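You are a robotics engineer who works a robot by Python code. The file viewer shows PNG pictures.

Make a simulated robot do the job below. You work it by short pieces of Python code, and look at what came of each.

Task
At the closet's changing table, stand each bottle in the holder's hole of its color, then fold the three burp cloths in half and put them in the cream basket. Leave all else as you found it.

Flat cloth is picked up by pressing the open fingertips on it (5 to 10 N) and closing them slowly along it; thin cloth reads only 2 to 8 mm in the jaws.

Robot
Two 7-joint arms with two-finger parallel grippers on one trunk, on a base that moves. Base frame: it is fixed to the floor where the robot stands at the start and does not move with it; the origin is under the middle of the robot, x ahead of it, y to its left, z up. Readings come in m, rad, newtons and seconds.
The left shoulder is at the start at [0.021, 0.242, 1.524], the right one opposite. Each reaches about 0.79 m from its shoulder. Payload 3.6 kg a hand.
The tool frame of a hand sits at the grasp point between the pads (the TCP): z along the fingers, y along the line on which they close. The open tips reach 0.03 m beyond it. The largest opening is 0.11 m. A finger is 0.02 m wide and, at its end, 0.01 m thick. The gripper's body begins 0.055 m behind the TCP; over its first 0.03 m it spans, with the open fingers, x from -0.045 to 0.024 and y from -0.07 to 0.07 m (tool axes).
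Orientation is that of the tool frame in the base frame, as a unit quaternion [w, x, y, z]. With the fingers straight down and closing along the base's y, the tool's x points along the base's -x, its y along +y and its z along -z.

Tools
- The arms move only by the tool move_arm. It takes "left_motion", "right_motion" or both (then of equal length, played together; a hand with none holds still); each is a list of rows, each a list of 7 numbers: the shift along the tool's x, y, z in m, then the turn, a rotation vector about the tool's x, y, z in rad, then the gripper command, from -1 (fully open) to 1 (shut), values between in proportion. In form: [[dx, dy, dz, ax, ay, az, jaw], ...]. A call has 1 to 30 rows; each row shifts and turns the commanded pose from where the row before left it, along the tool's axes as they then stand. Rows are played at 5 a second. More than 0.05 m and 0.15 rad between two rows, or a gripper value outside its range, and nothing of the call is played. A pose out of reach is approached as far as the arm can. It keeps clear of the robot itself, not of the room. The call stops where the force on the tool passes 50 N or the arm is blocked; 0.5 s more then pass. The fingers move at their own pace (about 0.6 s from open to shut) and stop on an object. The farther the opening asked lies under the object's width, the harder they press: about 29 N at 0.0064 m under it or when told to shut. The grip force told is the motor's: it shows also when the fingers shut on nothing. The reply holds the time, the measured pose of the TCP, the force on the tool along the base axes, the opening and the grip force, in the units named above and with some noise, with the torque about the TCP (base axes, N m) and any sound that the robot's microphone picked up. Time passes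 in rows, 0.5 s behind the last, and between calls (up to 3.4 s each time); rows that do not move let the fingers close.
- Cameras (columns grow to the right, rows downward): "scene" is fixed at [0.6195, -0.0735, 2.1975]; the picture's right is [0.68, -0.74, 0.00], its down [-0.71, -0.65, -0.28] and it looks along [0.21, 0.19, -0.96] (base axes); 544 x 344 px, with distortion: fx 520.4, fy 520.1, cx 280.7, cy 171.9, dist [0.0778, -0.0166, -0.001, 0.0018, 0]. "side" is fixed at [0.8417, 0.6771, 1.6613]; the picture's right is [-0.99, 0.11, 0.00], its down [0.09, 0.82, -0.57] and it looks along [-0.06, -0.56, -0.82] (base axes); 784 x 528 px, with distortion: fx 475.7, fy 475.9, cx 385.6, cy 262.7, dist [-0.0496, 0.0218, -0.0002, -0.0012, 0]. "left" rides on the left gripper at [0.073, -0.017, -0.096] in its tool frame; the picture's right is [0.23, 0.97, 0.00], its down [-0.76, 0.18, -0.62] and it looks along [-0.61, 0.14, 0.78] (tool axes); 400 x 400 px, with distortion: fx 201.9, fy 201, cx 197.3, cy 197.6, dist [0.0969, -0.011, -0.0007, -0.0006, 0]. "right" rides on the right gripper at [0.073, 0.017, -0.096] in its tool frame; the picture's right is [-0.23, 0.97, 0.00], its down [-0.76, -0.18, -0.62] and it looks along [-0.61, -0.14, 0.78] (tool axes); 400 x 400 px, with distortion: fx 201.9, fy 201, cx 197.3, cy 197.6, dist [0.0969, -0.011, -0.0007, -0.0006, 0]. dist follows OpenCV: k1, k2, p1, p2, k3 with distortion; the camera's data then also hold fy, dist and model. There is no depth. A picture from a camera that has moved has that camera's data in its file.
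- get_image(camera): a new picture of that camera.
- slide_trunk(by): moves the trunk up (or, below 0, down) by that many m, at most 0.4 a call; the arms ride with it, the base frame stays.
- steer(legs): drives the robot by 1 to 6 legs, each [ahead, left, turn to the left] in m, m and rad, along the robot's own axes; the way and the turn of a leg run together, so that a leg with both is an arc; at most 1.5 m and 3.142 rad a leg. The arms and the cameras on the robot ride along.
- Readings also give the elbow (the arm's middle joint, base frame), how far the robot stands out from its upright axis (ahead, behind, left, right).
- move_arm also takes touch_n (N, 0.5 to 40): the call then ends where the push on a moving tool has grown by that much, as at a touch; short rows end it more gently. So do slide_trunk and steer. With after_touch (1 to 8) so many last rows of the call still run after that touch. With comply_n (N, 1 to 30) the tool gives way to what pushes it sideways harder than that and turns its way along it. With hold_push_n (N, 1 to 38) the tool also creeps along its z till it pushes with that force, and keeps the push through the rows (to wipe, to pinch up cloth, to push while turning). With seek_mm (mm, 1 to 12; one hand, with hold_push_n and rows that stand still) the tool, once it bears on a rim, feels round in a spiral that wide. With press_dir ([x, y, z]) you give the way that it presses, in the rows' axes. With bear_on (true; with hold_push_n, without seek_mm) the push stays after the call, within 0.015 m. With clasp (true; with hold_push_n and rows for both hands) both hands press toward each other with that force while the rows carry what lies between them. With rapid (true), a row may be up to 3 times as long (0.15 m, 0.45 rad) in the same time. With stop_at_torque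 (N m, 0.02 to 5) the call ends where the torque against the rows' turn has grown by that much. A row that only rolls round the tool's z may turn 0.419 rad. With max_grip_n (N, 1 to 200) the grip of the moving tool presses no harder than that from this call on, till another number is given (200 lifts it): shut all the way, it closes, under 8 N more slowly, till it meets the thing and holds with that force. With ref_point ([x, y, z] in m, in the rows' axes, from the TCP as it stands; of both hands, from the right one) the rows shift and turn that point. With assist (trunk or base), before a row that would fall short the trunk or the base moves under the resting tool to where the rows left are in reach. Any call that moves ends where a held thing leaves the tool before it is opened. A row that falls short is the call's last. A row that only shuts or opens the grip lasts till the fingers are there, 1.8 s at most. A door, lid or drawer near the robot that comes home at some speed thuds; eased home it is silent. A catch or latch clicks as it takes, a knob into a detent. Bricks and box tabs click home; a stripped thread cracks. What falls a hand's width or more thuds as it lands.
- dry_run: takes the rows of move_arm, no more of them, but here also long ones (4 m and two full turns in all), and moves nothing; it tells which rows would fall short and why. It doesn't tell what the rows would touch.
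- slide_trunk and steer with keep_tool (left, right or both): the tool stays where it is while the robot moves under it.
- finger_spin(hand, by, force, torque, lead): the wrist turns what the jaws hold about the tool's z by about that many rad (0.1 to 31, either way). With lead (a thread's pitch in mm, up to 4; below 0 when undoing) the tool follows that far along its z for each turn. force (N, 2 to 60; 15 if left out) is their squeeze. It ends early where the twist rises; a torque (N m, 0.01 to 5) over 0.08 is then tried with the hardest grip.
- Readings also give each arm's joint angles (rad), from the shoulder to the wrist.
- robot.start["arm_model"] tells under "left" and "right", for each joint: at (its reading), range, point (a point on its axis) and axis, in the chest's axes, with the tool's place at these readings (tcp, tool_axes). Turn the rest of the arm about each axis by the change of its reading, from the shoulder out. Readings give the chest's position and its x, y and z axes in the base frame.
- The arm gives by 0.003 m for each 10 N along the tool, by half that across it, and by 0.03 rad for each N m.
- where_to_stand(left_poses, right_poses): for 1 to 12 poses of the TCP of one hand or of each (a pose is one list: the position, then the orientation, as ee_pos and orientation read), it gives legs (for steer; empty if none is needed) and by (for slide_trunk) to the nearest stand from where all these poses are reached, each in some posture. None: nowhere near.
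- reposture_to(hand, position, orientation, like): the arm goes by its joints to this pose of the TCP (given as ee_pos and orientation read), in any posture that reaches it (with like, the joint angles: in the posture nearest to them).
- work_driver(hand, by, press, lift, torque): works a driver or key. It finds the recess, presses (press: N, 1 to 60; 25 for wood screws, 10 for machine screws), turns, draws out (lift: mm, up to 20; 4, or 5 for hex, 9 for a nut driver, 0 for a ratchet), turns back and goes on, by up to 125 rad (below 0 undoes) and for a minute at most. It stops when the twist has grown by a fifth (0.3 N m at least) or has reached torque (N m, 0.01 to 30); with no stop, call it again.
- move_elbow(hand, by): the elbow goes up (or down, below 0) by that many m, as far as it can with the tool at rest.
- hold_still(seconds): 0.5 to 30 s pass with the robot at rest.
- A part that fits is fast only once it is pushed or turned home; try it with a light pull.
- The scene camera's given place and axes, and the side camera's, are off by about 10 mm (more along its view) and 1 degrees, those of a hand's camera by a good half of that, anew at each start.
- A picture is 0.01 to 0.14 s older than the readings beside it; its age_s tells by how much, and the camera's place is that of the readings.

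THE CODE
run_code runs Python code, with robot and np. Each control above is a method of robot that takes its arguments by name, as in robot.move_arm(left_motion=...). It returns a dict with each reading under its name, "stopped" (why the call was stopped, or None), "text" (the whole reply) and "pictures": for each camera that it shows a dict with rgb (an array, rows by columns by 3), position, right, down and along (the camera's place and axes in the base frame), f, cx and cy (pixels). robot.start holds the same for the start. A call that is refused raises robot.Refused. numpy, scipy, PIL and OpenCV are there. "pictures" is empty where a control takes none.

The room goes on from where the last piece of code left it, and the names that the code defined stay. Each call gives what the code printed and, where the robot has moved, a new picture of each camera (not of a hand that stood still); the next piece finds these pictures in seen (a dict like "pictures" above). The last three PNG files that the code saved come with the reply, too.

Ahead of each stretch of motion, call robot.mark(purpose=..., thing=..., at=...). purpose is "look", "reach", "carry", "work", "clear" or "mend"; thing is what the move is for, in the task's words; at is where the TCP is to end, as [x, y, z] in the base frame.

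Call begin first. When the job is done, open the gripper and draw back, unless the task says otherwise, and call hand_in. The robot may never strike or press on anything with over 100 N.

Request:
begin()

```text
The code runs in /workdir/runs/start0.
time_s: 0.0
left_ee_pos: [0.3959, 0.1067, 1.0781]
left_orientation: [-0.002, -0.003, 1.0, -0.001]
left_contact_force: [0.0, 0.0, 0.0]
left_moment: [0.0, 0.0, 0.0]
left_width: 0.11
left_gripper_force: 0.1
left_joint angles: [0.251, -0.113, -0.307, 1.532, 0.792, -2.269, 1.145]
left_elbow: [0.1241, 0.1979, 1.231]
right_ee_pos: [0.4388, -0.1866, 1.0896]
right_orientation: [0.002, 0.003, 1.0, -0.003]
right_contact_force: [0.0, 0.0, 0.0]
right_moment: [0.0, 0.0, 0.0]
right_width: 0.11
right_gripper_force: 0.1
right_joint angles: [0.349, -0.031, -0.141, 1.463, 2.332, 2.274, 2.47]
right_elbow: [0.154, -0.2281, 1.2399]
trunk travel left (down, up): [-0.637, 0.126]
robot x, y, heading: [0.0008, -0.0013, 0.001]
stands out: [0.5, 0.28, 0.3, 0.3]
chest position: [0.0018, -0.0001, 1.5235]
chest axes: [[1.0, 0.0, -0.0041], [0.0, 1.0, 0.0], [0.0041, 0.0, 1.0]]
at 0 s; pictures: scene, right, left, side
```

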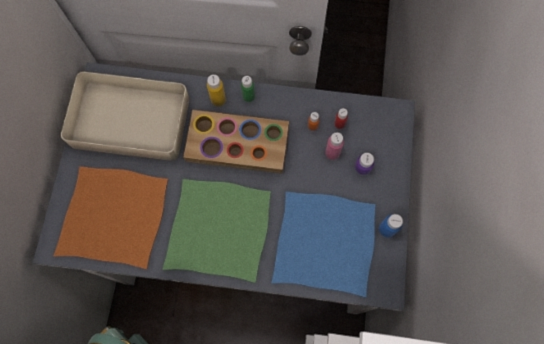

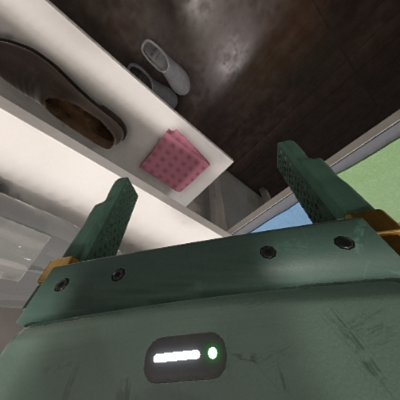

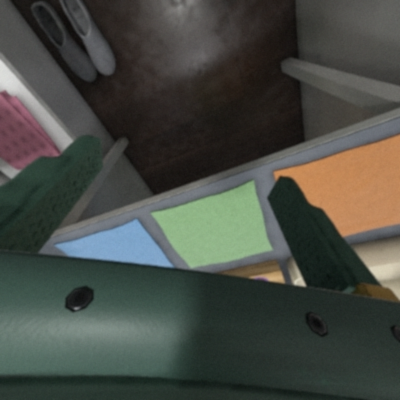

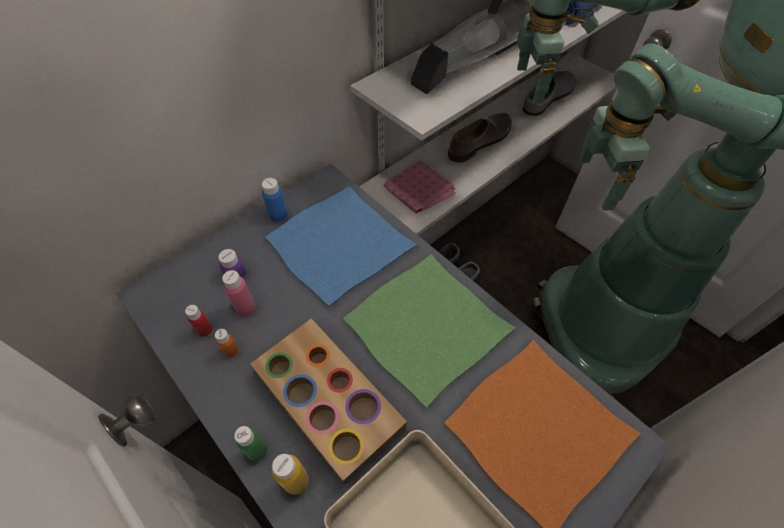

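```python
import cv2, numpy as np
from PIL import Image
st=robot.start
print(st.keys())
for k,v in st['pictures'].items():
    print(k,{a:(b if a!='rgb' else b.shape) for a,b in v.items()})
print(st['arm_model'])
def up(rgb,s,box=None,name='a.png',grid=None):
    im=Image.fromarray(rgb)
    if box is None: box=(0,0,im.width,im.height)
    im=im.crop(box).resize((int((box[2]-box[0])*s),int((box[3]-box[1])*s)),Image.BICUBIC)
    im.save(name); return im
up(st['pictures']['scene']['rgb'],3,name='sc.png')
up(st['pictures']['side']['rgb'],2,name='sd.png')
```

```text
dict_keys(['stopped', 'text', 'time_s', 'left_ee_pos', 'left_orientation', 'left_contact_force', 'left_moment', 'left_width', 'left_gripper_force', 'left_joint angles', 'left_elbow', 'right_ee_pos', 'right_orientation', 'right_contact_force', 'right_moment', 'right_width', 'right_gripper_force', 'right_joint angles', 'right_elbow', 'trunk travel left (down, up)', 'robot x, y, heading', 'stands out', 'chest position', 'chest axes', 'pictures', 'arm_model'])
scene {'position': array([ 0.6195, -0.0735,  2.1975]), 'right': array([ 0.6778, -0.7352,  0.    ]), 'down': array([-0.7052, -0.6501, -0.283 ]), 'along': array([ 0.2081,  0.1918, -0.9591]), 'f': 520.4, 'cx': 280.7, 'cy': 171.9, 'fy': 520.1, 'dist': array([ 0.0778, -0.0166, -0.001 ,  0.0018,  0.    ]), 'model': 'radial', 'age_s': 0.063, 'rgb': (344, 544, 3)}
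right {'position': array([ 0.366 , -0.1683,  1.1853]), 'right': array([ 0.233 ,  0.9724, -0.0038]), 'down': array([ 0.7589, -0.1795,  0.6259]), 'along': array([ 0.608 , -0.1488, -0.7799]), 'f': 201.9, 'cx': 197.3, 'cy': 197.6, 'fy': 201.0, 'dist': array([ 0.0969, -0.011 , -0.0007, -0.0006,  0.    ]), 'model': 'radial', 'age_s': 0.053, 'rgb': (400, 400, 3)}
left {'position': array([0.3235, 0.0893, 1.1743]), 'right': array([-2.313e-01,  9.729e-01, -4.000e-04]), 'down': array([0.7634, 0.1818, 0.6199]), 'along': array([ 0.6031,  0.1431, -0.7848]), 'f': 201.9, 'cx': 197.3, 'cy': 197.6, 'fy': 201.0, 'dist': array([ 0.0969, -0.011 , -0.0007, -0.0006,  0.    ]), 'model': 'radial', 'age_s': 0.025, 'rgb': (400, 400, 3)}
side {'position': array([0.8417, 0.6771, 1.6613]), 'right': array([-0.9942,  0.108 ,  0.    ]), 'down': array([ 0.0889,  0.8183, -0.5679]), 'along': array([-0.0613, -0.5646, -0.8231]), 'f': 475.7, 'cx': 385.6, 'cy': 262.7, 'fy': 475.9, 'dist': array([-0.0496,  0.0218, -0.0002, -0.0012,  0.    ]), 'model': 'radial', 'age_s': 0.104, 'rgb': (528, 784, 3)}
{'left': {'at': [0.25098, -0.11327, -0.307, 1.53275, 0.79203, -2.26928, 1.14476], 'range': [[-1.15192, 2.96706], [-0.40143, 2.56563], [-2.56563, 2.56563], [0.03491, 2.51327], [-2.86234, 2.86234], [-2.86234, 2.86234], [-3.00197, 3.00197]], 'point': [[0.0195, 0.1737, 0.0003], [0.0195, 0.2418, 0.0002], [0.0426, 0.2312, -0.0898], [0.1232, 0.1977, -0.2921], [0.2145, 0.1667, -0.299], [0.3954, 0.1071, -0.2533], [0.3955, 0.107, -0.3083]], 'axis': [[0.0, -1.0, 0.0], [0.9686, 0.0, 0.2486], [-0.247, 0.113, 0.9624], [-0.3195, -0.9471, 0.0292], [-0.9236, 0.3043, -0.2332], [-0.7869, -0.3613, 0.5002], [-0.0007, 0.0017, 1.0]], 'slides': [False, False, False, False, False, False, False], 'tcp': [0.3955, 0.1068, -0.4433], 'tool_axes':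 [[-1.0, -0.0054, -0.0007], [-0.0054, 1.0, -0.0017], [0.0007, -0.0017, -1.0]]}, 'right': {'at': [0.34959, -0.03211, -0.14137, 1.46328, 2.33124, 2.27381, 2.46982], 'range': [[-1.15192, 2.96706], [-0.40143, 2.56563], [-2.56563, 2.56563], [0.03491, 2.51327], [-2.86234, 2.86234], [-2.86234, 2.86234], [-3.00197, 3.00197]], 'point': [[0.0195, -0.1736, 0.0003], [0.0195, -0.2417, 0.0003], [0.0516, -0.2387, -0.0876], [0.1535, -0.2276, -0.2827], [0.2489, -0.2138, -0.2888], [0.4369, -0.1858, -0.2416], [0.4373, -0.186, -0.2966]], 'axis': [[0.0, -1.0, 0.0], [-0.9394, 0.0, -0.3428], [0.3426, 0.0321, -0.9389], [0.1432, -0.9895, 0.0184], [0.9599, 0.1434, 0.241], [0.5459, 0.6729, -0.4993], [0.0073, -0.0046, -1.0]], 'slides': [False, False, False, False, False, False, False], 'tcp': [0.4383, -0.1866, -0.4316], 'tool_axes': [[-1.0, 0.0048, -0.0073], [0.0049, 1.0, -0.0045], [0.0073, -0.0046, -1.0]]}}
at 0 s; pictures: sc.png, sd.png
```

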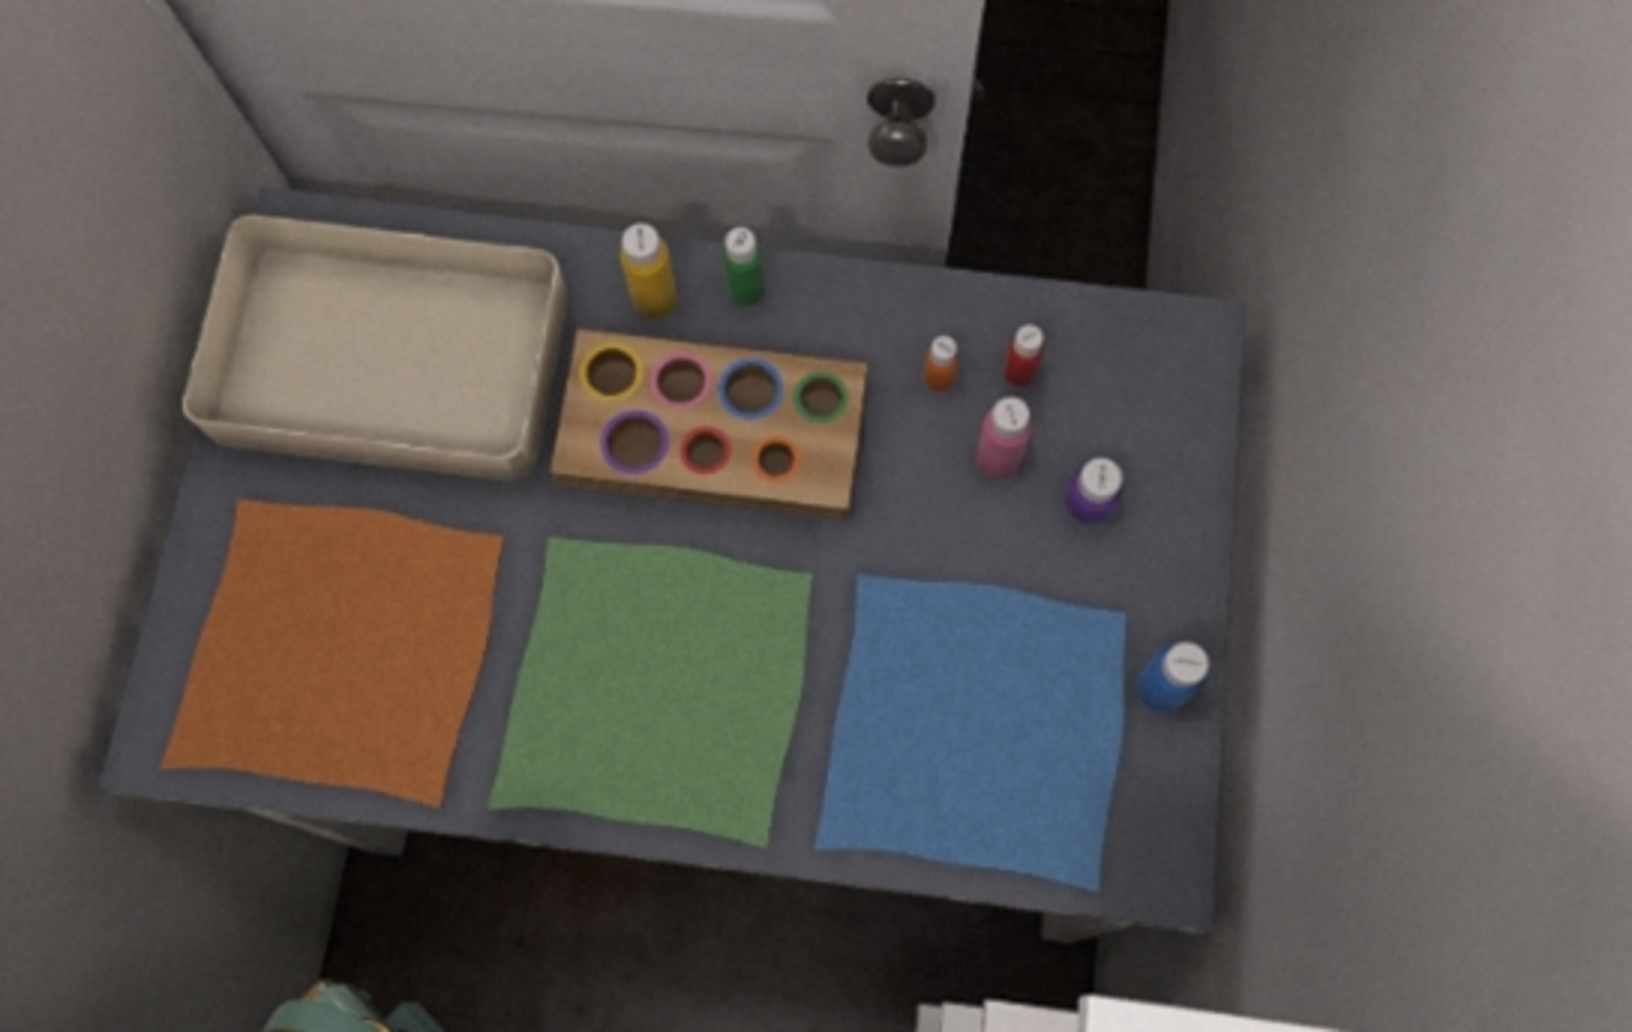

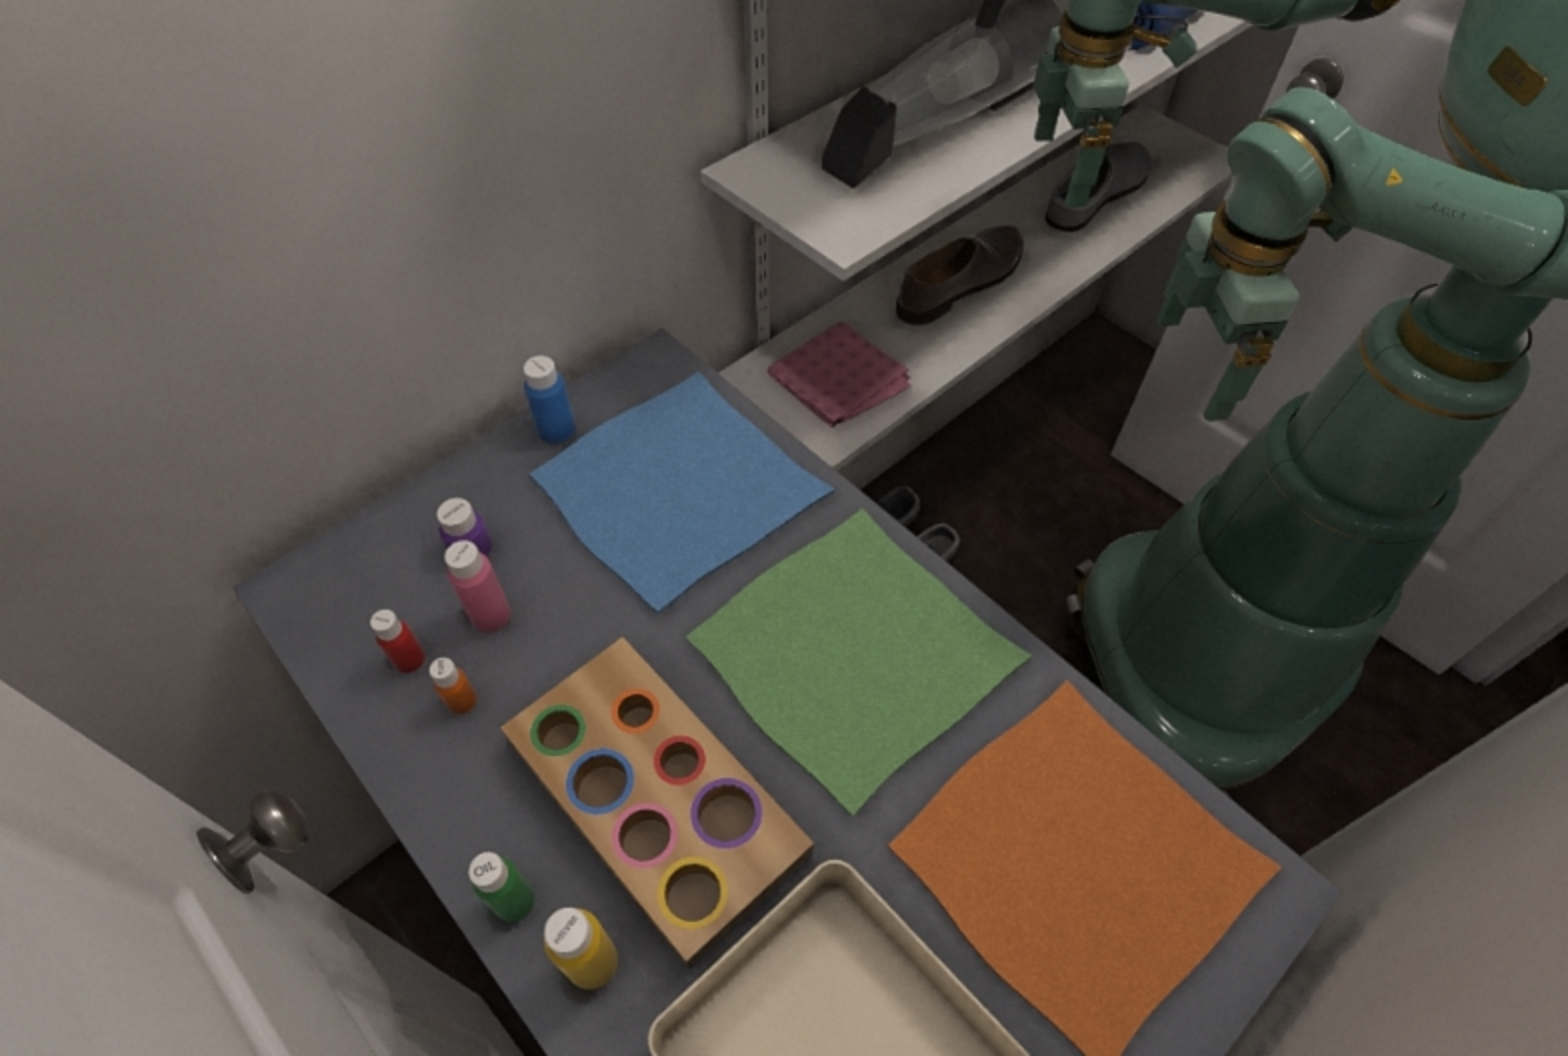

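```python
from scipy.spatial.transform import Rotation as Rot
from scipy.optimize import least_squares
def grab(cam,n=6):
    ims=[];p=None
    for i in range(n):
        r=robot.get_image(camera=cam)
        p=r['pictures'][cam]
        ims.append(p['rgb'].astype(np.float32))
    p=dict(p); p['rgb']=np.clip(np.mean(ims,0)+.5,0,255).astype(np.uint8)
    return p
P0={c:grab(c,8) for c in ['scene','side','left','right']}
def K(p): return np.array([[p['f'],0,p['cx']],[0,p['fy'],p['cy']],[0,0,1.]])
def Rm(p): 
    M=np.array([p['right'],p['down'],p['along']]); u,s,vt=np.linalg.svd(M); return u@vt
def ray(p,uv):
    uv=np.atleast_2d(np.array(uv,float))
    n=cv2.undistortPointsIter(uv.reshape(-1,1,2),K(p),np.array(p['dist']),None,None,(cv2.TERM_CRITERIA_COUNT|cv2.TERM_CRITERIA_EPS,50,1e-9)).reshape(-1,2)
    d=np.c_[n,np.ones(len(n))]@Rm(p)
    return d/np.linalg.norm(d,axis=1,keepdims=True)
def proj(p,X):
    X=np.atleast_2d(np.array(X,float))
    c=(X-p['position'])@Rm(p).T
    uv,_=cv2.projectPoints(c,np.zeros(3),np.zeros(3),K(p),np.array(p['dist']))
    return uv.reshape(-1,2)
def onz(p,uv,z):
    d=ray(p,uv); t=(z-p['position'][2])/d[:,2]
    return p['position']+d*t[:,None]
def tri(obs):
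    A=np.zeros((3,3));b=np.zeros(3)
    for p,uv in obs:
        d=ray(p,uv)[0]; M=np.eye(3)-np.outer(d,d); A+=M; b+=M@p['position']
    X=np.linalg.solve(A,b)
    e=[np.linalg.norm(np.cross(X-p['position'],ray(p,uv)[0])) for p,uv in obs]
    return X,e
np.set_printoptions(precision=4,suppress=True,linewidth=160)
# (scene x3, side x2)
C={'or_nl':((162,769),(1281,869)),'or_nr':((440,806),(1068,680)),'or_fr':((503,536),(889,846)),
'gr_nl':((489,808),(1032,656)),'gr_nr':((767,847),(862,509)),'gr_fr':((812,574),(687,637)),'gr_fl':((548,537),(854,813)),
'bl_nl':((815,850),(834,489)),'bl_nr':((1098,890),(700,372)),'bl_fr':((1127,612),(530,475)),'bl_fl':((858,574),(657,610)),
't_nl':((103,790),(1338,889)),'t_nr':((1213,930),(662,329)),'t_fr':((1246,303),(235,590)),
'h_fl':((578,330),(688,958)),'h_fr':((868,364),(501,727)),'h_nr':((849,508),(623,637)),'h_nl':((552,471),(813,845)),
'Hy':((611,371),(692,893)),'Hp':((681,380),(644,835)),'Hb':((751,389),(600,781)),'Hg':((821,397),(558,730)),'Hv':((634,441),(727,813)),'Hr':((705,450),(680,760)),'Ho':((776,458),(636,710)),
'By':((640,241),(567,929)),'Bg':((740,241),(486,868)),'Bo':((943,348),(442,668)),'Br':((1029,337),(384,620)),'Bp':((1011,413),(462,554)),'Bv':((1101,477),(455,512)),'Bb':((1186,662),(539,367)),
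'knob':((897,142),(277,822))}
OB={k:((np.array(a)+.5)/3-.5,(np.array(b)+.5)/2-.5) for k,(a,b) in C.items()}
for k,(a,b) in OB.items():
    X,e=tri([(P0['scene'],a),(P0['side'],b)]); print(k,X,np.array(e))
up(P0['left']['rgb'],3,name='l.png');up(P0['right']['rgb'],3,name='r.png')
```

```text
or_nl [0.3426 0.5009 0.7666] [0.0035 0.0035]
or_nr [0.4885 0.2923 0.7711] [0.0047 0.0047]
or_fr [0.701  0.4363 0.7649] [0.0043 0.0043]
gr_nl [0.5168 0.2595 0.7673] [0.005 0.005]
gr_nr [0.6623 0.0519 0.7653] [0.0062 0.0062]
gr_fr [0.8743 0.1956 0.764 ] [0.0054 0.0054]
gr_fl [0.7291 0.403  0.769 ] [0.0044 0.0044]
bl_nl [0.6899 0.0186 0.7637] [0.0064 0.0064]
bl_nr [ 0.8353 -0.1891  0.7614] [0.0056 0.0056]
bl_fr [ 1.0494 -0.0458  0.7583] [0.0053 0.0053]
bl_fl [0.9035 0.1627 0.7696] [0.0061 0.0061]
t_nl [0.2959 0.5247 0.7657] [0.0038 0.0038]
t_nr [ 0.8808 -0.2864  0.7492] [0.0064 0.0064]
t_fr [1.3792 0.0723 0.7454] [0.006 0.006]
h_fl [0.8912 0.5201 0.8013] [0.0041 0.0041]
h_fr [1.0574 0.2926 0.7982] [0.0053 0.0053]
h_nr [0.9381 0.2074 0.799 ] [0.0051 0.0051]
h_nl [0.7742 0.4368 0.7987] [0.004 0.004]
Hy [0.8838 0.4672 0.8002] [0.0049 0.0049]
Hp [0.9233 0.4119 0.8   ] [0.0054 0.0054]
Hb [0.9624 0.3569 0.7991] [0.0054 0.0054]
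Hg [1.0019 0.3021 0.7997] [0.0056 0.0056]
Hv [0.8478 0.4005 0.802 ] [0.0047 0.0047]
Hr [0.8873 0.3453 0.8016] [0.0051 0.0051]
Ho [0.9269 0.2905 0.8024] [0.0051 0.0051]
By [0.9766 0.5051 0.887 ] [0.0049 0.0049]
Bg [1.0462 0.446  0.8666] [0.0054 0.0054]
Bo [1.1066 0.2423 0.8349] [0.0062 0.0062]
Br [1.1654 0.1886 0.8444] [0.0059 0.0059]
Bp [1.0831 0.1448 0.8826] [0.0052 0.0052]
Bv [1.1114 0.052  0.8278] [0.0058 0.0058]
Bb [ 1.0179 -0.1132  0.8691] [0.0062 0.0062]
knob [1.2115 0.3991 0.8922] [0.0061 0.0061]
at 0 s; pictures: l.png, r.png
```

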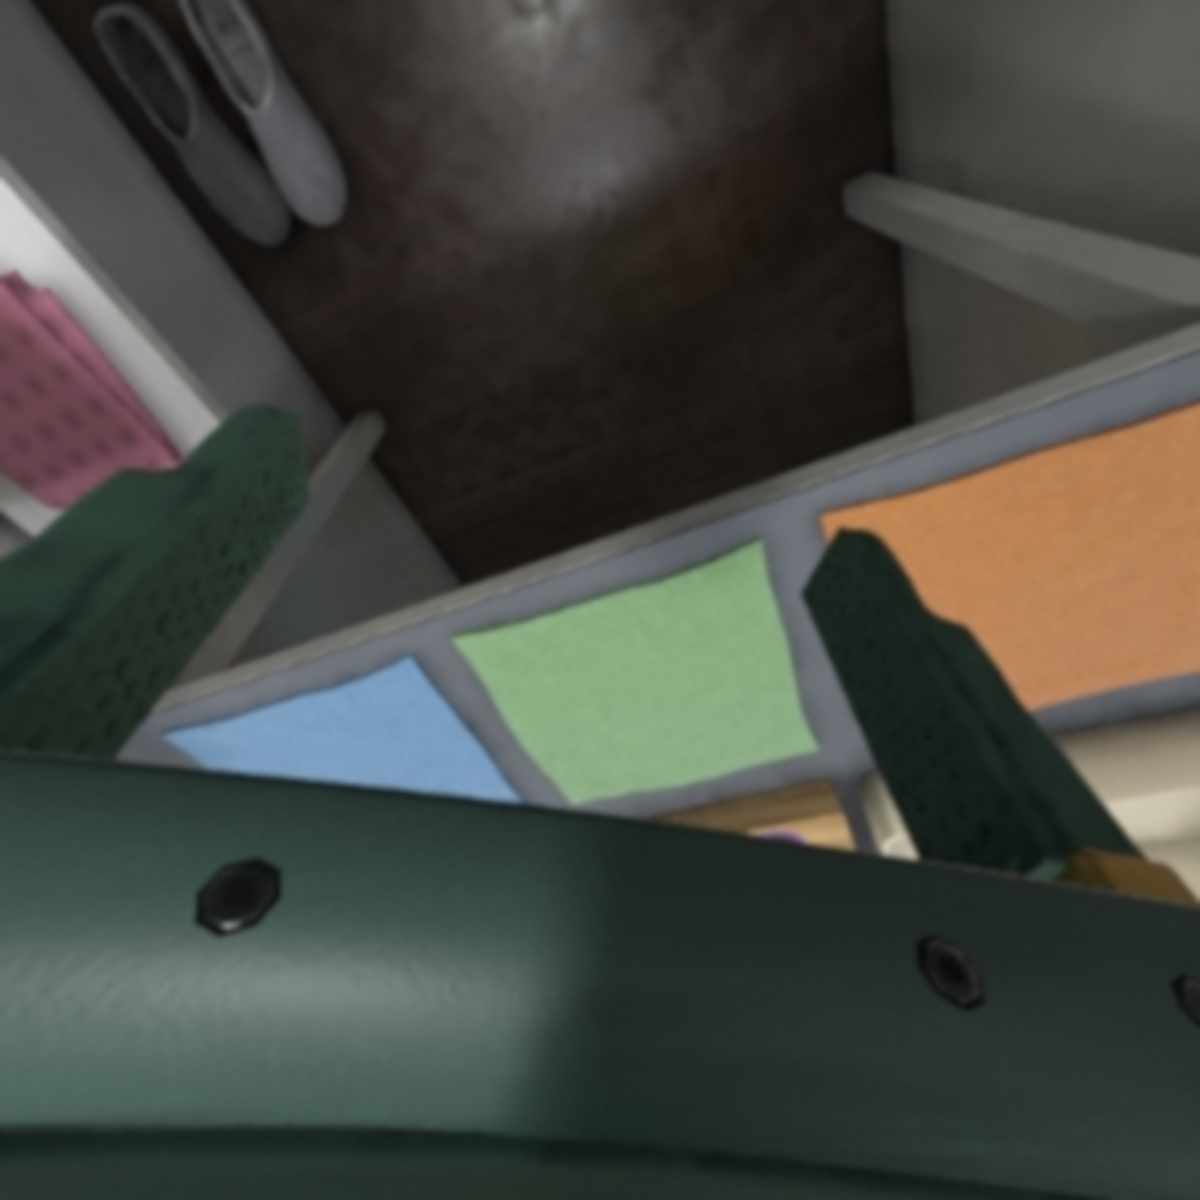

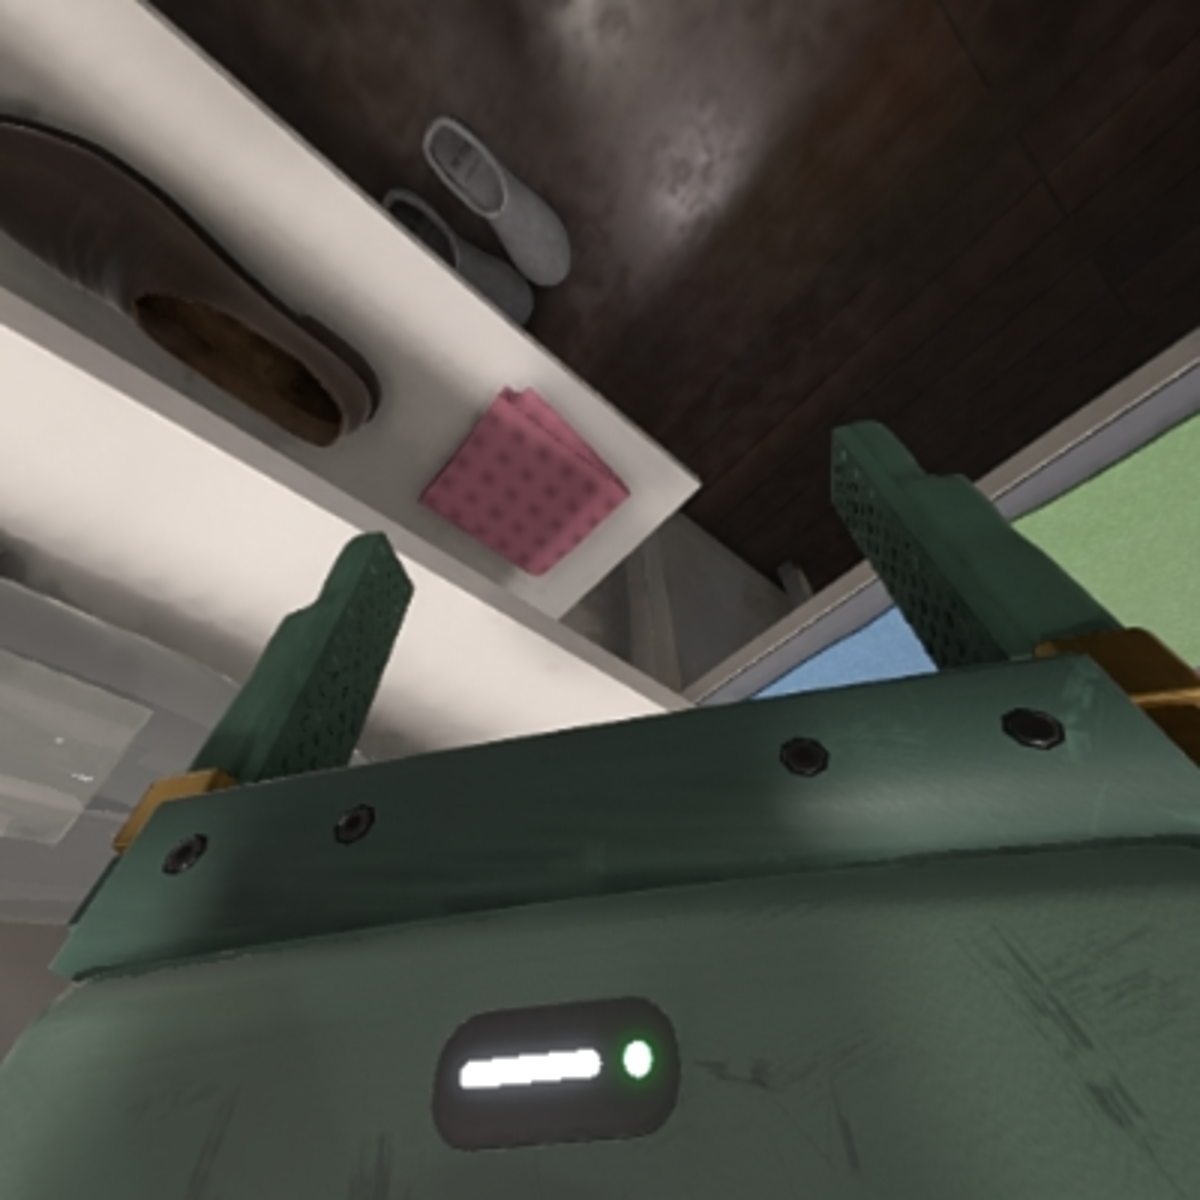

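```python
def s3(a): return (np.array(a,float)+.5)/3-.5
def s2(a): return (np.array(a,float)+.5)/2-.5
TH=np.radians(35.6)
U=np.array([np.cos(TH),np.sin(TH),0]);V=np.array([-np.sin(TH),np.cos(TH),0]);Z=np.array([0,0,1.])
RW=np.array([U,V,Z])
def uvz(X): return np.array(X)@RW.T
def xyz(X): return np.array(X)@RW
for k,(a,b) in OB.items():
    X,e=tri([(P0['scene'],a),(P0['side'],b)]); print(k,uvz(X))
print('upper shelf',*[ (uvz(x[0]),x[1]) for x in [tri([(P0['side'],s2((845,268))),(P0['right'],s3((684,690)))])]])
print('lower shelf',*[ (uvz(x[0]),x[1]) for x in [tri([(P0['left'],s3((0,150))),(P0['right'],s3((699,483)))])]])
for sp in [(1080,998),(985,1003),(942,1005),(918,1006)]:
    print(sp,[uvz(onz(P0['scene'],s3(sp),z)[0]) for z in (0.5,0.9,1.3,1.7)])
print('pink cloth',[ (uvz(x[0]),x[1]) for x in [tri([(P0['side'],s2((833,424))),(P0['right'],s3((630,493)))]),tri([(P0['side'],s2((768,370))),(P0['right'],s3((539,576)))])]])
print('shoe floor',uvz(onz(P0['left'],[s3((320,225)),s3((345,185)),s3((210,0)),s3((280,245))],0.02)))
print('shoe floor r',uvz(onz(P0['right'],[s3((550,285)),s3((570,245)),s3((440,117))],0.02)))
print('left wall floor',uvz(onz(P0['left'],[s3((888,10)),s3((895,160)),s3((912,420))],0.0)))
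print('right wall floor',uvz(onz(P0['left'],[s3((40,0)),s3((230,260)),s3((460,580))],0.0)))
print('legs',uvz(onz(P0['left'],[s3((845,190)),s3((848,215)),s3((384,420))],0.0)))
print('door floor',uvz(onz(P0['side'],[s2((1112,457)),s2((1440,672)),s2((1480,684)),s2((1098,312)),s2((1150,345))],0.0)))
print('base',uvz(onz(P0['side'],[s2((1085,590)),s2((1230,787)),s2((1360,680)),s2((1130,700))],0.15)))
print('cams',uvz(P0['scene']['position']),uvz(P0['side']['position']))
print('hands',uvz(st['left_ee_pos']),uvz(st['right_ee_pos']),uvz(st['left_elbow']),uvz(st['right_elbow']))
up(P0['side']['rgb'],3,box=(340,0,784,400),name='sd.png')
```

```text
or_nl [0.5701 0.2078 0.7666]
or_nr [ 0.5673 -0.0467  0.7711]
or_fr [ 0.824  -0.0533  0.7649]
gr_nl [ 0.5713 -0.0898  0.7673]
gr_nr [ 0.5687 -0.3434  0.7653]
gr_fr [ 0.8248 -0.3499  0.764 ]
gr_fl [ 0.8274 -0.0967  0.769 ]
bl_nl [ 0.5718 -0.3865  0.7637]
bl_nr [ 0.5691 -0.6401  0.7614]
bl_fr [ 0.8266 -0.6481  0.7583]
bl_fl [ 0.8294 -0.3936  0.7696]
t_nl [0.5461 0.2544 0.7657]
t_nr [ 0.5495 -0.7456  0.7492]
t_fr [ 1.1635 -0.7441  0.7454]
h_fl [ 1.0274 -0.0959  0.8013]
h_fr [ 1.0301 -0.3777  0.7982]
h_nr [ 0.8835 -0.3775  0.799 ]
h_nl [ 0.8838 -0.0955  0.7987]
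Hy [ 0.9906 -0.1346  0.8002]
Hp [ 0.9905 -0.2025  0.8   ]
Hb [ 0.9902 -0.27    0.7991]
Hg [ 0.9905 -0.3376  0.7997]
Hv [ 0.9225 -0.1679  0.802 ]
Hr [ 0.9225 -0.2358  0.8016]
Ho [ 0.9227 -0.3033  0.8024]
By [ 1.0881 -0.1578  0.887 ]
Bg [ 1.1103 -0.2464  0.8666]
Bo [ 1.0409 -0.4472  0.8349]
Br [ 1.0574 -0.525   0.8444]
Bp [ 0.9649 -0.5128  0.8826]
Bv [ 0.934  -0.6047  0.8278]
Bb [ 0.7618 -0.6846  0.8691]
knob [ 1.2174 -0.3807  0.8922]
upper shelf (array([ 0.4325, -0.5327,  0.9229]), [np.float64(0.0012944497899331229), np.float64(0.001294449789932958)])
lower shelf (array([ 0.2872, -0.3678,  0.9198]), [np.float64(0.06452492840141026), np.float64(0.06452492840141012)])
(1080, 998) [array([ 0.4742, -0.6645,  0.5   ]), array([ 0.4711, -0.607 ,  0.9   ]), array([ 0.4679, -0.5495,  1.3   ]), array([ 0.4648, -0.4919,  1.7   ])]
(985, 1003) [array([ 0.4567, -0.568 ,  0.5   ]), array([ 0.4577, -0.5333,  0.9   ]), array([ 0.4587, -0.4985,  1.3   ]), array([ 0.4597, -0.4637,  1.7   ])]
(942, 1005) [array([ 0.4492, -0.5243,  0.5   ]), array([ 0.4519, -0.4998,  0.9   ]), array([ 0.4547, -0.4753,  1.3   ]), array([ 0.4575, -0.4508,  1.7   ])]
(918, 1006) [array([ 0.4451, -0.4999,  0.5   ]), array([ 0.4488, -0.4812,  0.9   ]), array([ 0.4526, -0.4624,  1.3   ]), array([ 0.4563, -0.4437,  1.7   ])]
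pink cloth [(array([ 0.4252, -0.5495,  0.6365]), [np.float64(0.009050280630205697), np.float64(0.009050280630205802)]), (array([ 0.4209, -0.6927,  0.6352]), [np.float64(0.010690281756168273), np.float64(0.010690281756168311)])]
shoe floor [[ 0.303  -0.5784  0.02  ]
 [ 0.2751 -0.5092  0.02  ]
 [ 0.0608 -0.5476  0.02  ]
 [ 0.3029 -0.6556  0.02  ]]
shoe floor r [[ 0.3058 -0.5915  0.02  ]
 [ 0.2949 -0.524   0.02  ]
 [ 0.054  -0.529   0.02  ]]
left wall floor [[0.3997 0.2753 0.    ]
 [0.5678 0.2757 0.    ]
 [1.0065 0.2779 0.    ]]
right wall floor [[-0.0149 -0.7592  0.    ]
 [ 0.292  -0.7556  0.    ]
 [ 1.0127 -0.748   0.    ]]
legs [[ 0.5749  0.2037  0.    ]
 [ 0.6101  0.2045  0.    ]
 [ 0.6091 -0.6835  0.    ]]
door floor [[-0.3819 -0.4237  0.    ]
 [-0.4299  0.338   0.    ]
 [-0.4644  0.4039  0.    ]
 [-0.7419 -0.7331  0.    ]
 [-0.7438 -0.5752 -0.    ]]
base [[ 0.0464 -0.2215  0.15  ]
 [ 0.1691  0.1741  0.15  ]
 [-0.1711  0.2226  0.15  ]
 [ 0.1653 -0.0316  0.15  ]]
cams [ 0.4609 -0.4204  2.1975] [1.0785 0.0606 1.6613]
hands [ 0.384  -0.1437  1.0781] [ 0.2482 -0.4072  1.0896] [0.2161 0.0887 1.231 ] [-0.0076 -0.2751  1.2399]
at 0 s; pictures: sd.png
```

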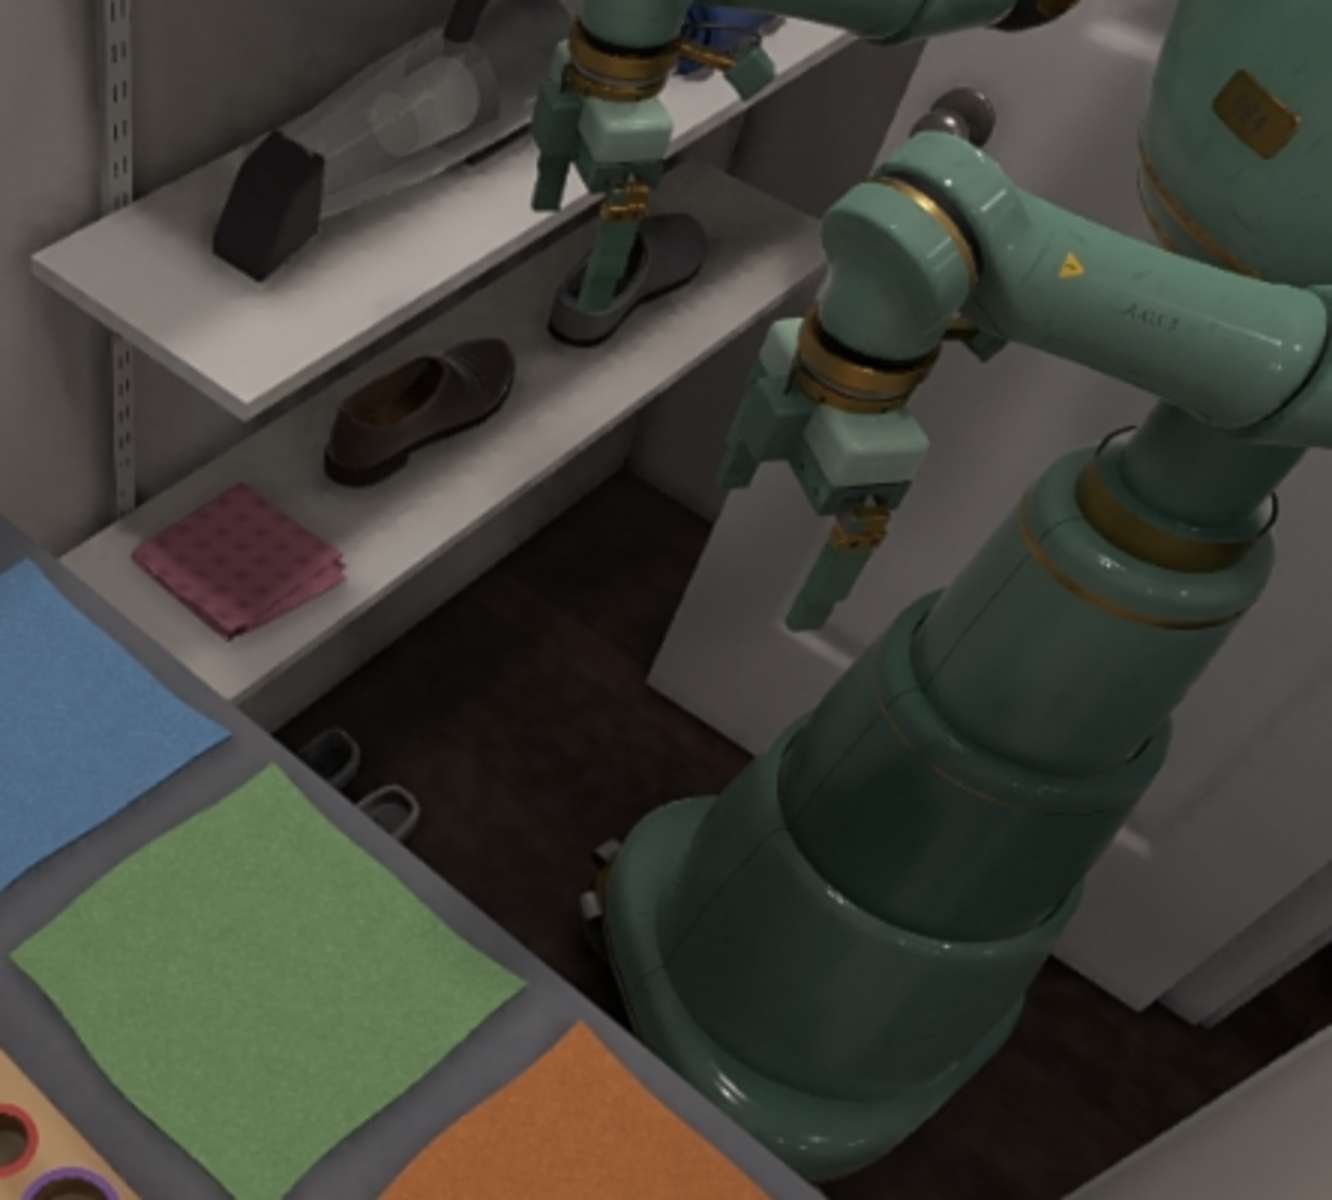

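```python
def onv(p,uv,v):
    d=uvz(ray(p,uv)); o=uvz(p['position']); t=(v-o[1])/d[:,1]; return o+d*t[:,None]
def onu(p,uv,u):
    d=uvz(ray(p,uv)); o=uvz(p['position']); t=(u-o[0])/d[:,0]; return o+d*t[:,None]
sd=P0['side'];sc=P0['scene']
print('upper shelf wall corner',onv(sd,s2((702,172)),-0.75))
for z in (0.9,0.95,0.98,1.0): print(z,uvz(onz(sd,[s2((845,268)),s2((1250,22))],z)), uvz(onz(P0['right'],[s3((684,690)),s3((0,325))],z)))
for z in (0.58,0.6,0.62,0.64): print(z,uvz(onz(sd,[s2((722,372)),s2((836,464)),s2((1228,160))],z)),uvz(onz(P0['right'],[s3((699,483)),s3((165,0))],z)))
# trunk silhouette: distance of rays from upright axis
def axisdist(uv):
    d=ray(sd,uv)[0]; o=sd['position']
    t=-(o[:2]@d[:2])/(d[:2]@d[:2]); X=o+t*d
    return np.hypot(*X[:2]).round(3),X
for q in [(1085,600),(1120,620),(1160,540),(1200,495),(1240,445),(1290,400),(1330,360),(1375,312),(1400,300),(1440,285),(1440,100),(1455,30),(1360,680),(1400,590),(1455,510),(1465,470),(1525,385),(1530,330)]:
    print(q,axisdist(s2(q)))
# basket
print('basket rim corner',[ (uvz(x[0]),x[1]) for x in [tri([(sc,s3((517,455))),(sd,s2((834,862)))]),tri([(sc,s3((552,256))),(sd,s2((651,1040)))])]])
for z in (0.82,0.83,0.84):
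    print(z,uvz(onz(sc,[s3(q) for q in [(187,400),(200,412),(510,458),(528,445),(559,270),(545,251),(245,215),(231,228)]],z)))
print(uvz(onz(sc,[s3(q) for q in [(262,250),(535,283),(215,420),(510,480)]],0.765)))
vis=sd['rgb'].copy()
im=np.array(up(vis,3,box=(500,0,784,420),name='sd.png'))
for z in np.arange(0,1.3,0.1):
    q=(proj(sd,[0,0,z])[0]+.5-np.array([500,0]))*3
    cv2.circle(im,tuple(int(a) for a in q),4,(255,0,0),-1)
for z,r in [(0.76,0.14),(0.76,0.16)]:
    a=np.linspace(0,2*np.pi,60)
    q=(proj(sd,np.c_[r*np.cos(a),r*np.sin(a),np.full(60,z)])+.5-np.array([500,0]))*3
    cv2.polylines(im,[q.astype(np.int32)],True,(255,255,0),1)
Image.fromarray(im).save('sd.png')
```

```text
upper shelf wall corner [[ 0.4678 -0.75    0.9563]]
0.9 [[ 0.4119 -0.5527  0.9   ]
 [-0.4847 -0.5481  0.9   ]] [[ 0.452  -0.5469  0.9   ]
 [ 0.0662 -0.5775  0.9   ]]
0.95 [[ 0.4557 -0.5125  0.95  ]
 [-0.382  -0.5081  0.95  ]] [[ 0.4078 -0.5124  0.95  ]
 [ 0.0896 -0.5376  0.95  ]]
0.98 [[ 0.482  -0.4883  0.98  ]
 [-0.3204 -0.4841  0.98  ]] [[ 0.3812 -0.4916  0.98  ]
 [ 0.1036 -0.5137  0.98  ]]
1.0 [[ 0.4995 -0.4722  1.    ]
 [-0.2793 -0.4682  1.    ]] [[ 0.3635 -0.4778  1.    ]
 [ 0.113  -0.4977  1.    ]]
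0.58 [[ 0.445  -0.764   0.58  ]
 [ 0.4395 -0.5147  0.58  ]
 [-0.6434 -0.5471  0.58  ]] [[ 0.5011 -0.5214  0.58  ]
 [-0.0419 -0.5174  0.58  ]]
0.6 [[ 0.4568 -0.7487  0.6   ]
 [ 0.4513 -0.504   0.6   ]
 [-0.6116 -0.5358  0.6   ]] [[ 0.4912 -0.5157  0.6   ]
 [-0.034  -0.5119  0.6   ]]
0.62 [[ 0.4685 -0.7335  0.62  ]
 [ 0.4631 -0.4934  0.62  ]
 [-0.5797 -0.5246  0.62  ]] [[ 0.4812 -0.5101  0.62  ]
 [-0.026  -0.5064  0.62  ]]
0.64 [[ 0.4802 -0.7182  0.64  ]
 [ 0.4749 -0.4827  0.64  ]
 [-0.5479 -0.5134  0.64  ]] [[ 0.4713 -0.5044  0.64  ]
 [-0.018  -0.5008  0.64  ]]
(1085, 600) (np.float64(0.218), array([ 0.1677, -0.1386,  0.1383]))
(1120, 620) (np.float64(0.146), array([ 0.106 , -0.1003,  0.1181]))
(1160, 540) (np.float64(0.158), array([ 0.1163, -0.1075,  0.3765]))
(1200, 495) (np.float64(0.142), array([ 0.1029, -0.0981,  0.5112]))
(1240, 445) (np.float64(0.132), array([ 0.0944, -0.0918,  0.6369]))
(1290, 400) (np.float64(0.109), array([ 0.0763, -0.0774,  0.7445]))
(1330, 360) (np.float64(0.095), array([ 0.0659, -0.0685,  0.8263]))
(1375, 312) (np.float64(0.083), array([ 0.0571, -0.0607,  0.9119]))
(1400, 300) (np.float64(0.069), array([ 0.0462, -0.0505,  0.9384]))
(1440, 285) (np.float64(0.044), array([ 0.0288, -0.033 ,  0.9743]))
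(1440, 100) (np.float64(0.143), array([ 0.1039, -0.0988,  1.1555]))
(1455, 30) (np.float64(0.164), array([ 0.1211, -0.1107,  1.2184]))
(1360, 680) (np.float64(0.199), array([-0.094 ,  0.1751,  0.3878]))
(1400, 590) (np.float64(0.147), array([-0.0759,  0.1264,  0.571 ]))
(1455, 510) (np.float64(0.125), array([-0.0666,  0.1059,  0.7304]))
(1465, 470) (np.float64(0.102), array([-0.0562,  0.0852,  0.7852]))
(1525, 385) (np.float64(0.086), array([-0.0486,  0.0715,  0.9187]))
(1530, 330) (np.float64(0.054), array([-0.0317,  0.0436,  0.9749]))
basket rim corner [(array([ 0.8866, -0.0675,  0.8269]), [np.float64(0.004034063786196894), np.float64(0.004034063786196725)]), (array([ 1.089, -0.064,  0.827]), [np.float64(0.0035120351806477066), np.float64(0.0035120351806474763)])]
0.82 [[ 0.9012  0.249   0.82  ]
 [ 0.8911  0.2345  0.82  ]
 [ 0.8825 -0.0566  0.82  ]
 [ 0.8972 -0.0709  0.82  ]
 [ 1.076  -0.0689  0.82  ]
 [ 1.0939 -0.0522  0.82  ]
 [ 1.0938  0.2389  0.82  ]
 [ 1.0786  0.2489  0.82  ]]
0.83 [[ 0.898   0.2442  0.83  ]
 [ 0.888   0.2298  0.83  ]
 [ 0.8795 -0.0593  0.83  ]
 [ 0.894  -0.0734  0.83  ]
 [ 1.0715 -0.0714  0.83  ]
 [ 1.0893 -0.0548  0.83  ]
 [ 1.0892  0.2341  0.83  ]
 [ 1.0741  0.2441  0.83  ]]
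0.84 [[ 0.8948  0.2393  0.84  ]
 [ 0.8848  0.225   0.84  ]
 [ 0.8764 -0.0619  0.84  ]
 [ 0.8908 -0.0759  0.84  ]
 [ 1.067  -0.074   0.84  ]
 [ 1.0847 -0.0575  0.84  ]
 [ 1.0846  0.2293  0.84  ]
 [ 1.0696  0.2392  0.84  ]]
[[ 1.0837  0.2403  0.765 ]
 [ 1.0836 -0.0336  0.765 ]
 [ 0.902   0.2447  0.765 ]
 [ 0.8774 -0.0462  0.765 ]]
at 0 s; pictures: sd.png
```

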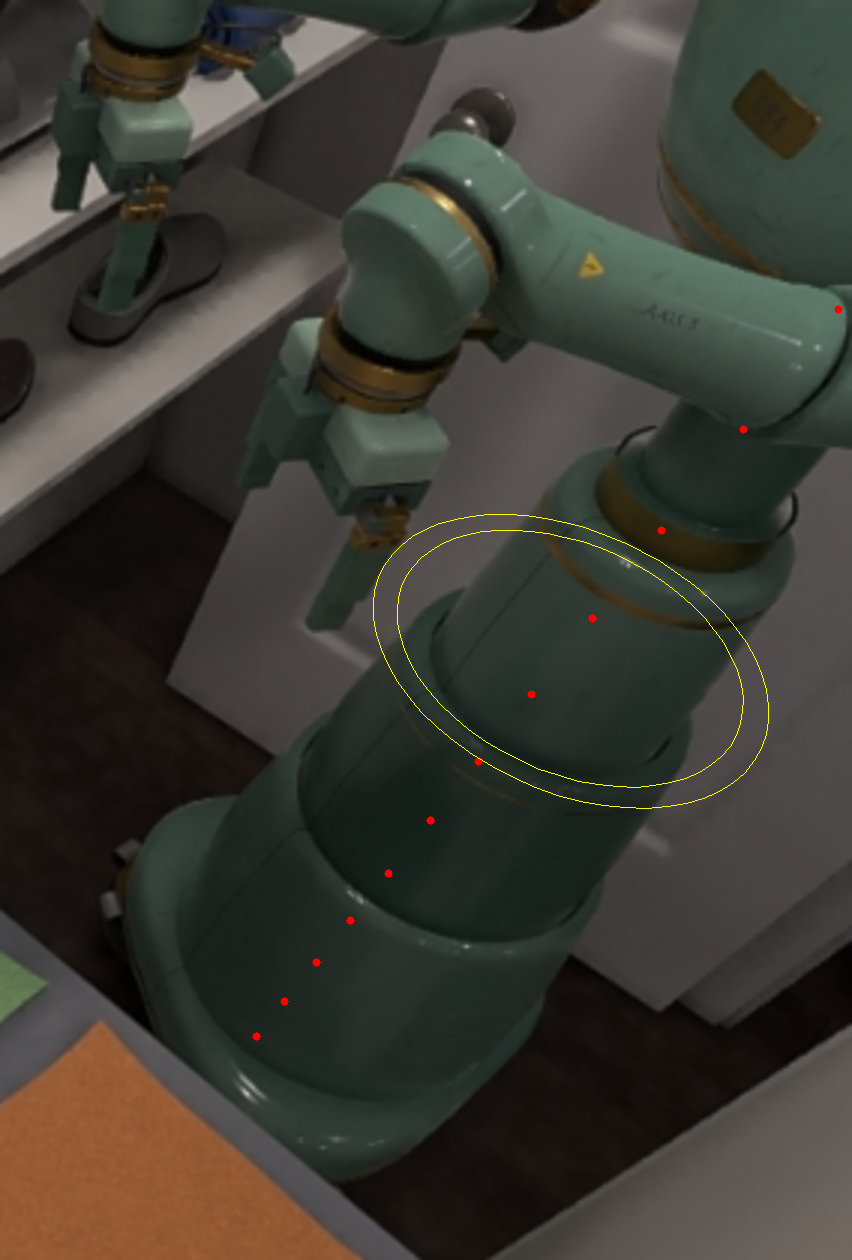

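```python
r=robot.dry_run(right_motion=[[0,0,-0.1,0,0,0,-1],[-0.1,0,0,0,-0.4,0,-1]])
print({k:v for k,v in r.items() if k!='pictures'})
AM=st['arm_model']
def q2R(q): return Rot.from_quat([q[1],q[2],q[3],q[0]]).as_matrix()
def R2q(R):
    q=Rot.from_matrix(R).as_quat(); return [q[3],q[0],q[1],q[2]]
def fk(h,q):
    m=AM[h]; R=np.eye(3); t=np.zeros(3); pts=[];axs=[]
    for i in range(7):
        a=np.array(m['axis'][i]);a=a/np.linalg.norm(a); p=np.array(m['point'][i])
        pts.append(R@p+t); axs.append(R@a)
        Ri=Rot.from_rotvec(a*(q[i]-m['at'][i])).as_matrix()
        t=R@(p-Ri@p)+t; R=R@Ri
    T=np.array(m['tool_axes']).T
    return R@np.array(m['tcp'])+t,R@T,np.array(pts),np.array(axs)
print(fk('right',AM['right']['at'])[1],q2R(st['right_orientation']))
def Rz(a): return Rot.from_rotvec([0,0,a]).as_matrix()
# tool orientation in room frame: yaw = direction of reach (0 = +u), tilt forward, roll about tool z (0: camera on the robot's side)
def tool(yaw,tilt,roll=0):
    R0=np.diag([-1.,1,-1])
    return Rz(np.radians(yaw))@Rot.from_rotvec([0,-np.radians(tilt),0]).as_matrix()@R0@Rz(np.radians(roll))
print(tool(0,30))
def quat_room(R): return R2q(RW.T@R)
def pose(p,R): return list(xyz(p))+list(quat_room(R))
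for poses in ([pose([1.11,-0.246,0.87],tool(15,30)),pose([1.088,-0.158,0.89],tool(20,30)),pose([0.762,-0.685,0.88],tool(-60,30))],):
    r=robot.where_to_stand(right_poses=[[float(x) for x in p] for p in poses]); print(r['text'])
```

```text
{'stopped': None, 'text': 'every row is in reach', 'every row is in reach': ''}
[[-1.      0.0049  0.0073]
 [ 0.0048  1.     -0.0046]
 [-0.0073 -0.0045 -1.    ]] [[-1.     0.006  0.004]
 [ 0.006  1.    -0.006]
 [-0.004 -0.006 -1.   ]]
[[-0.866  0.     0.5  ]
 [ 0.     1.     0.   ]
 [-0.5    0.    -0.866]]
legs: [[0.3, 0.15, 0.0], [0.0, 0.0, 1.047]]
by: -0.5
at 0 s; pictures: scene, side
```

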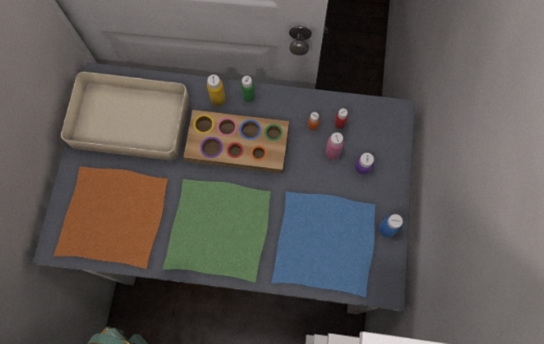

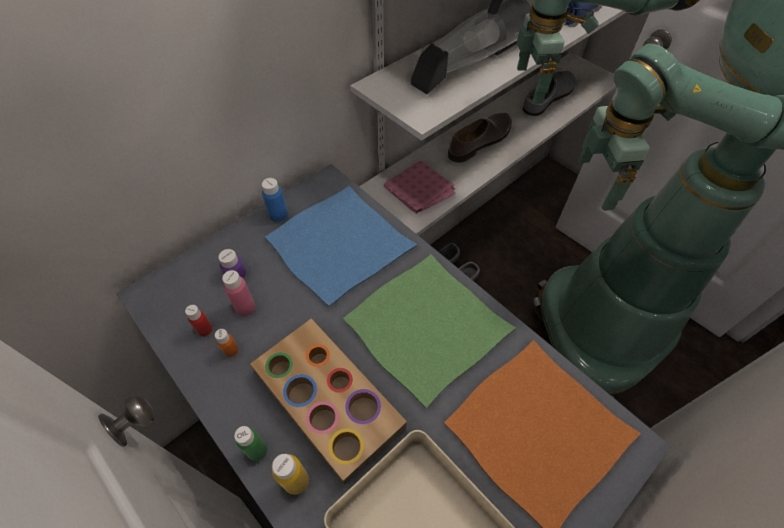

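```python
P0['side']=grab('side',24);P0['scene']=grab('scene',24)
sd=P0['side'];sc=P0['scene']
up(sd['rgb'],7,box=(225,310,415,505),name='a.png')
up(sd['rgb'],7,box=(170,168,310,365),name='b.png')
up(sc['rgb'],7,box=(180,65,410,245),name='c.png')
```

```text
at 0 s; pictures: a.png, b.png, c.png
```

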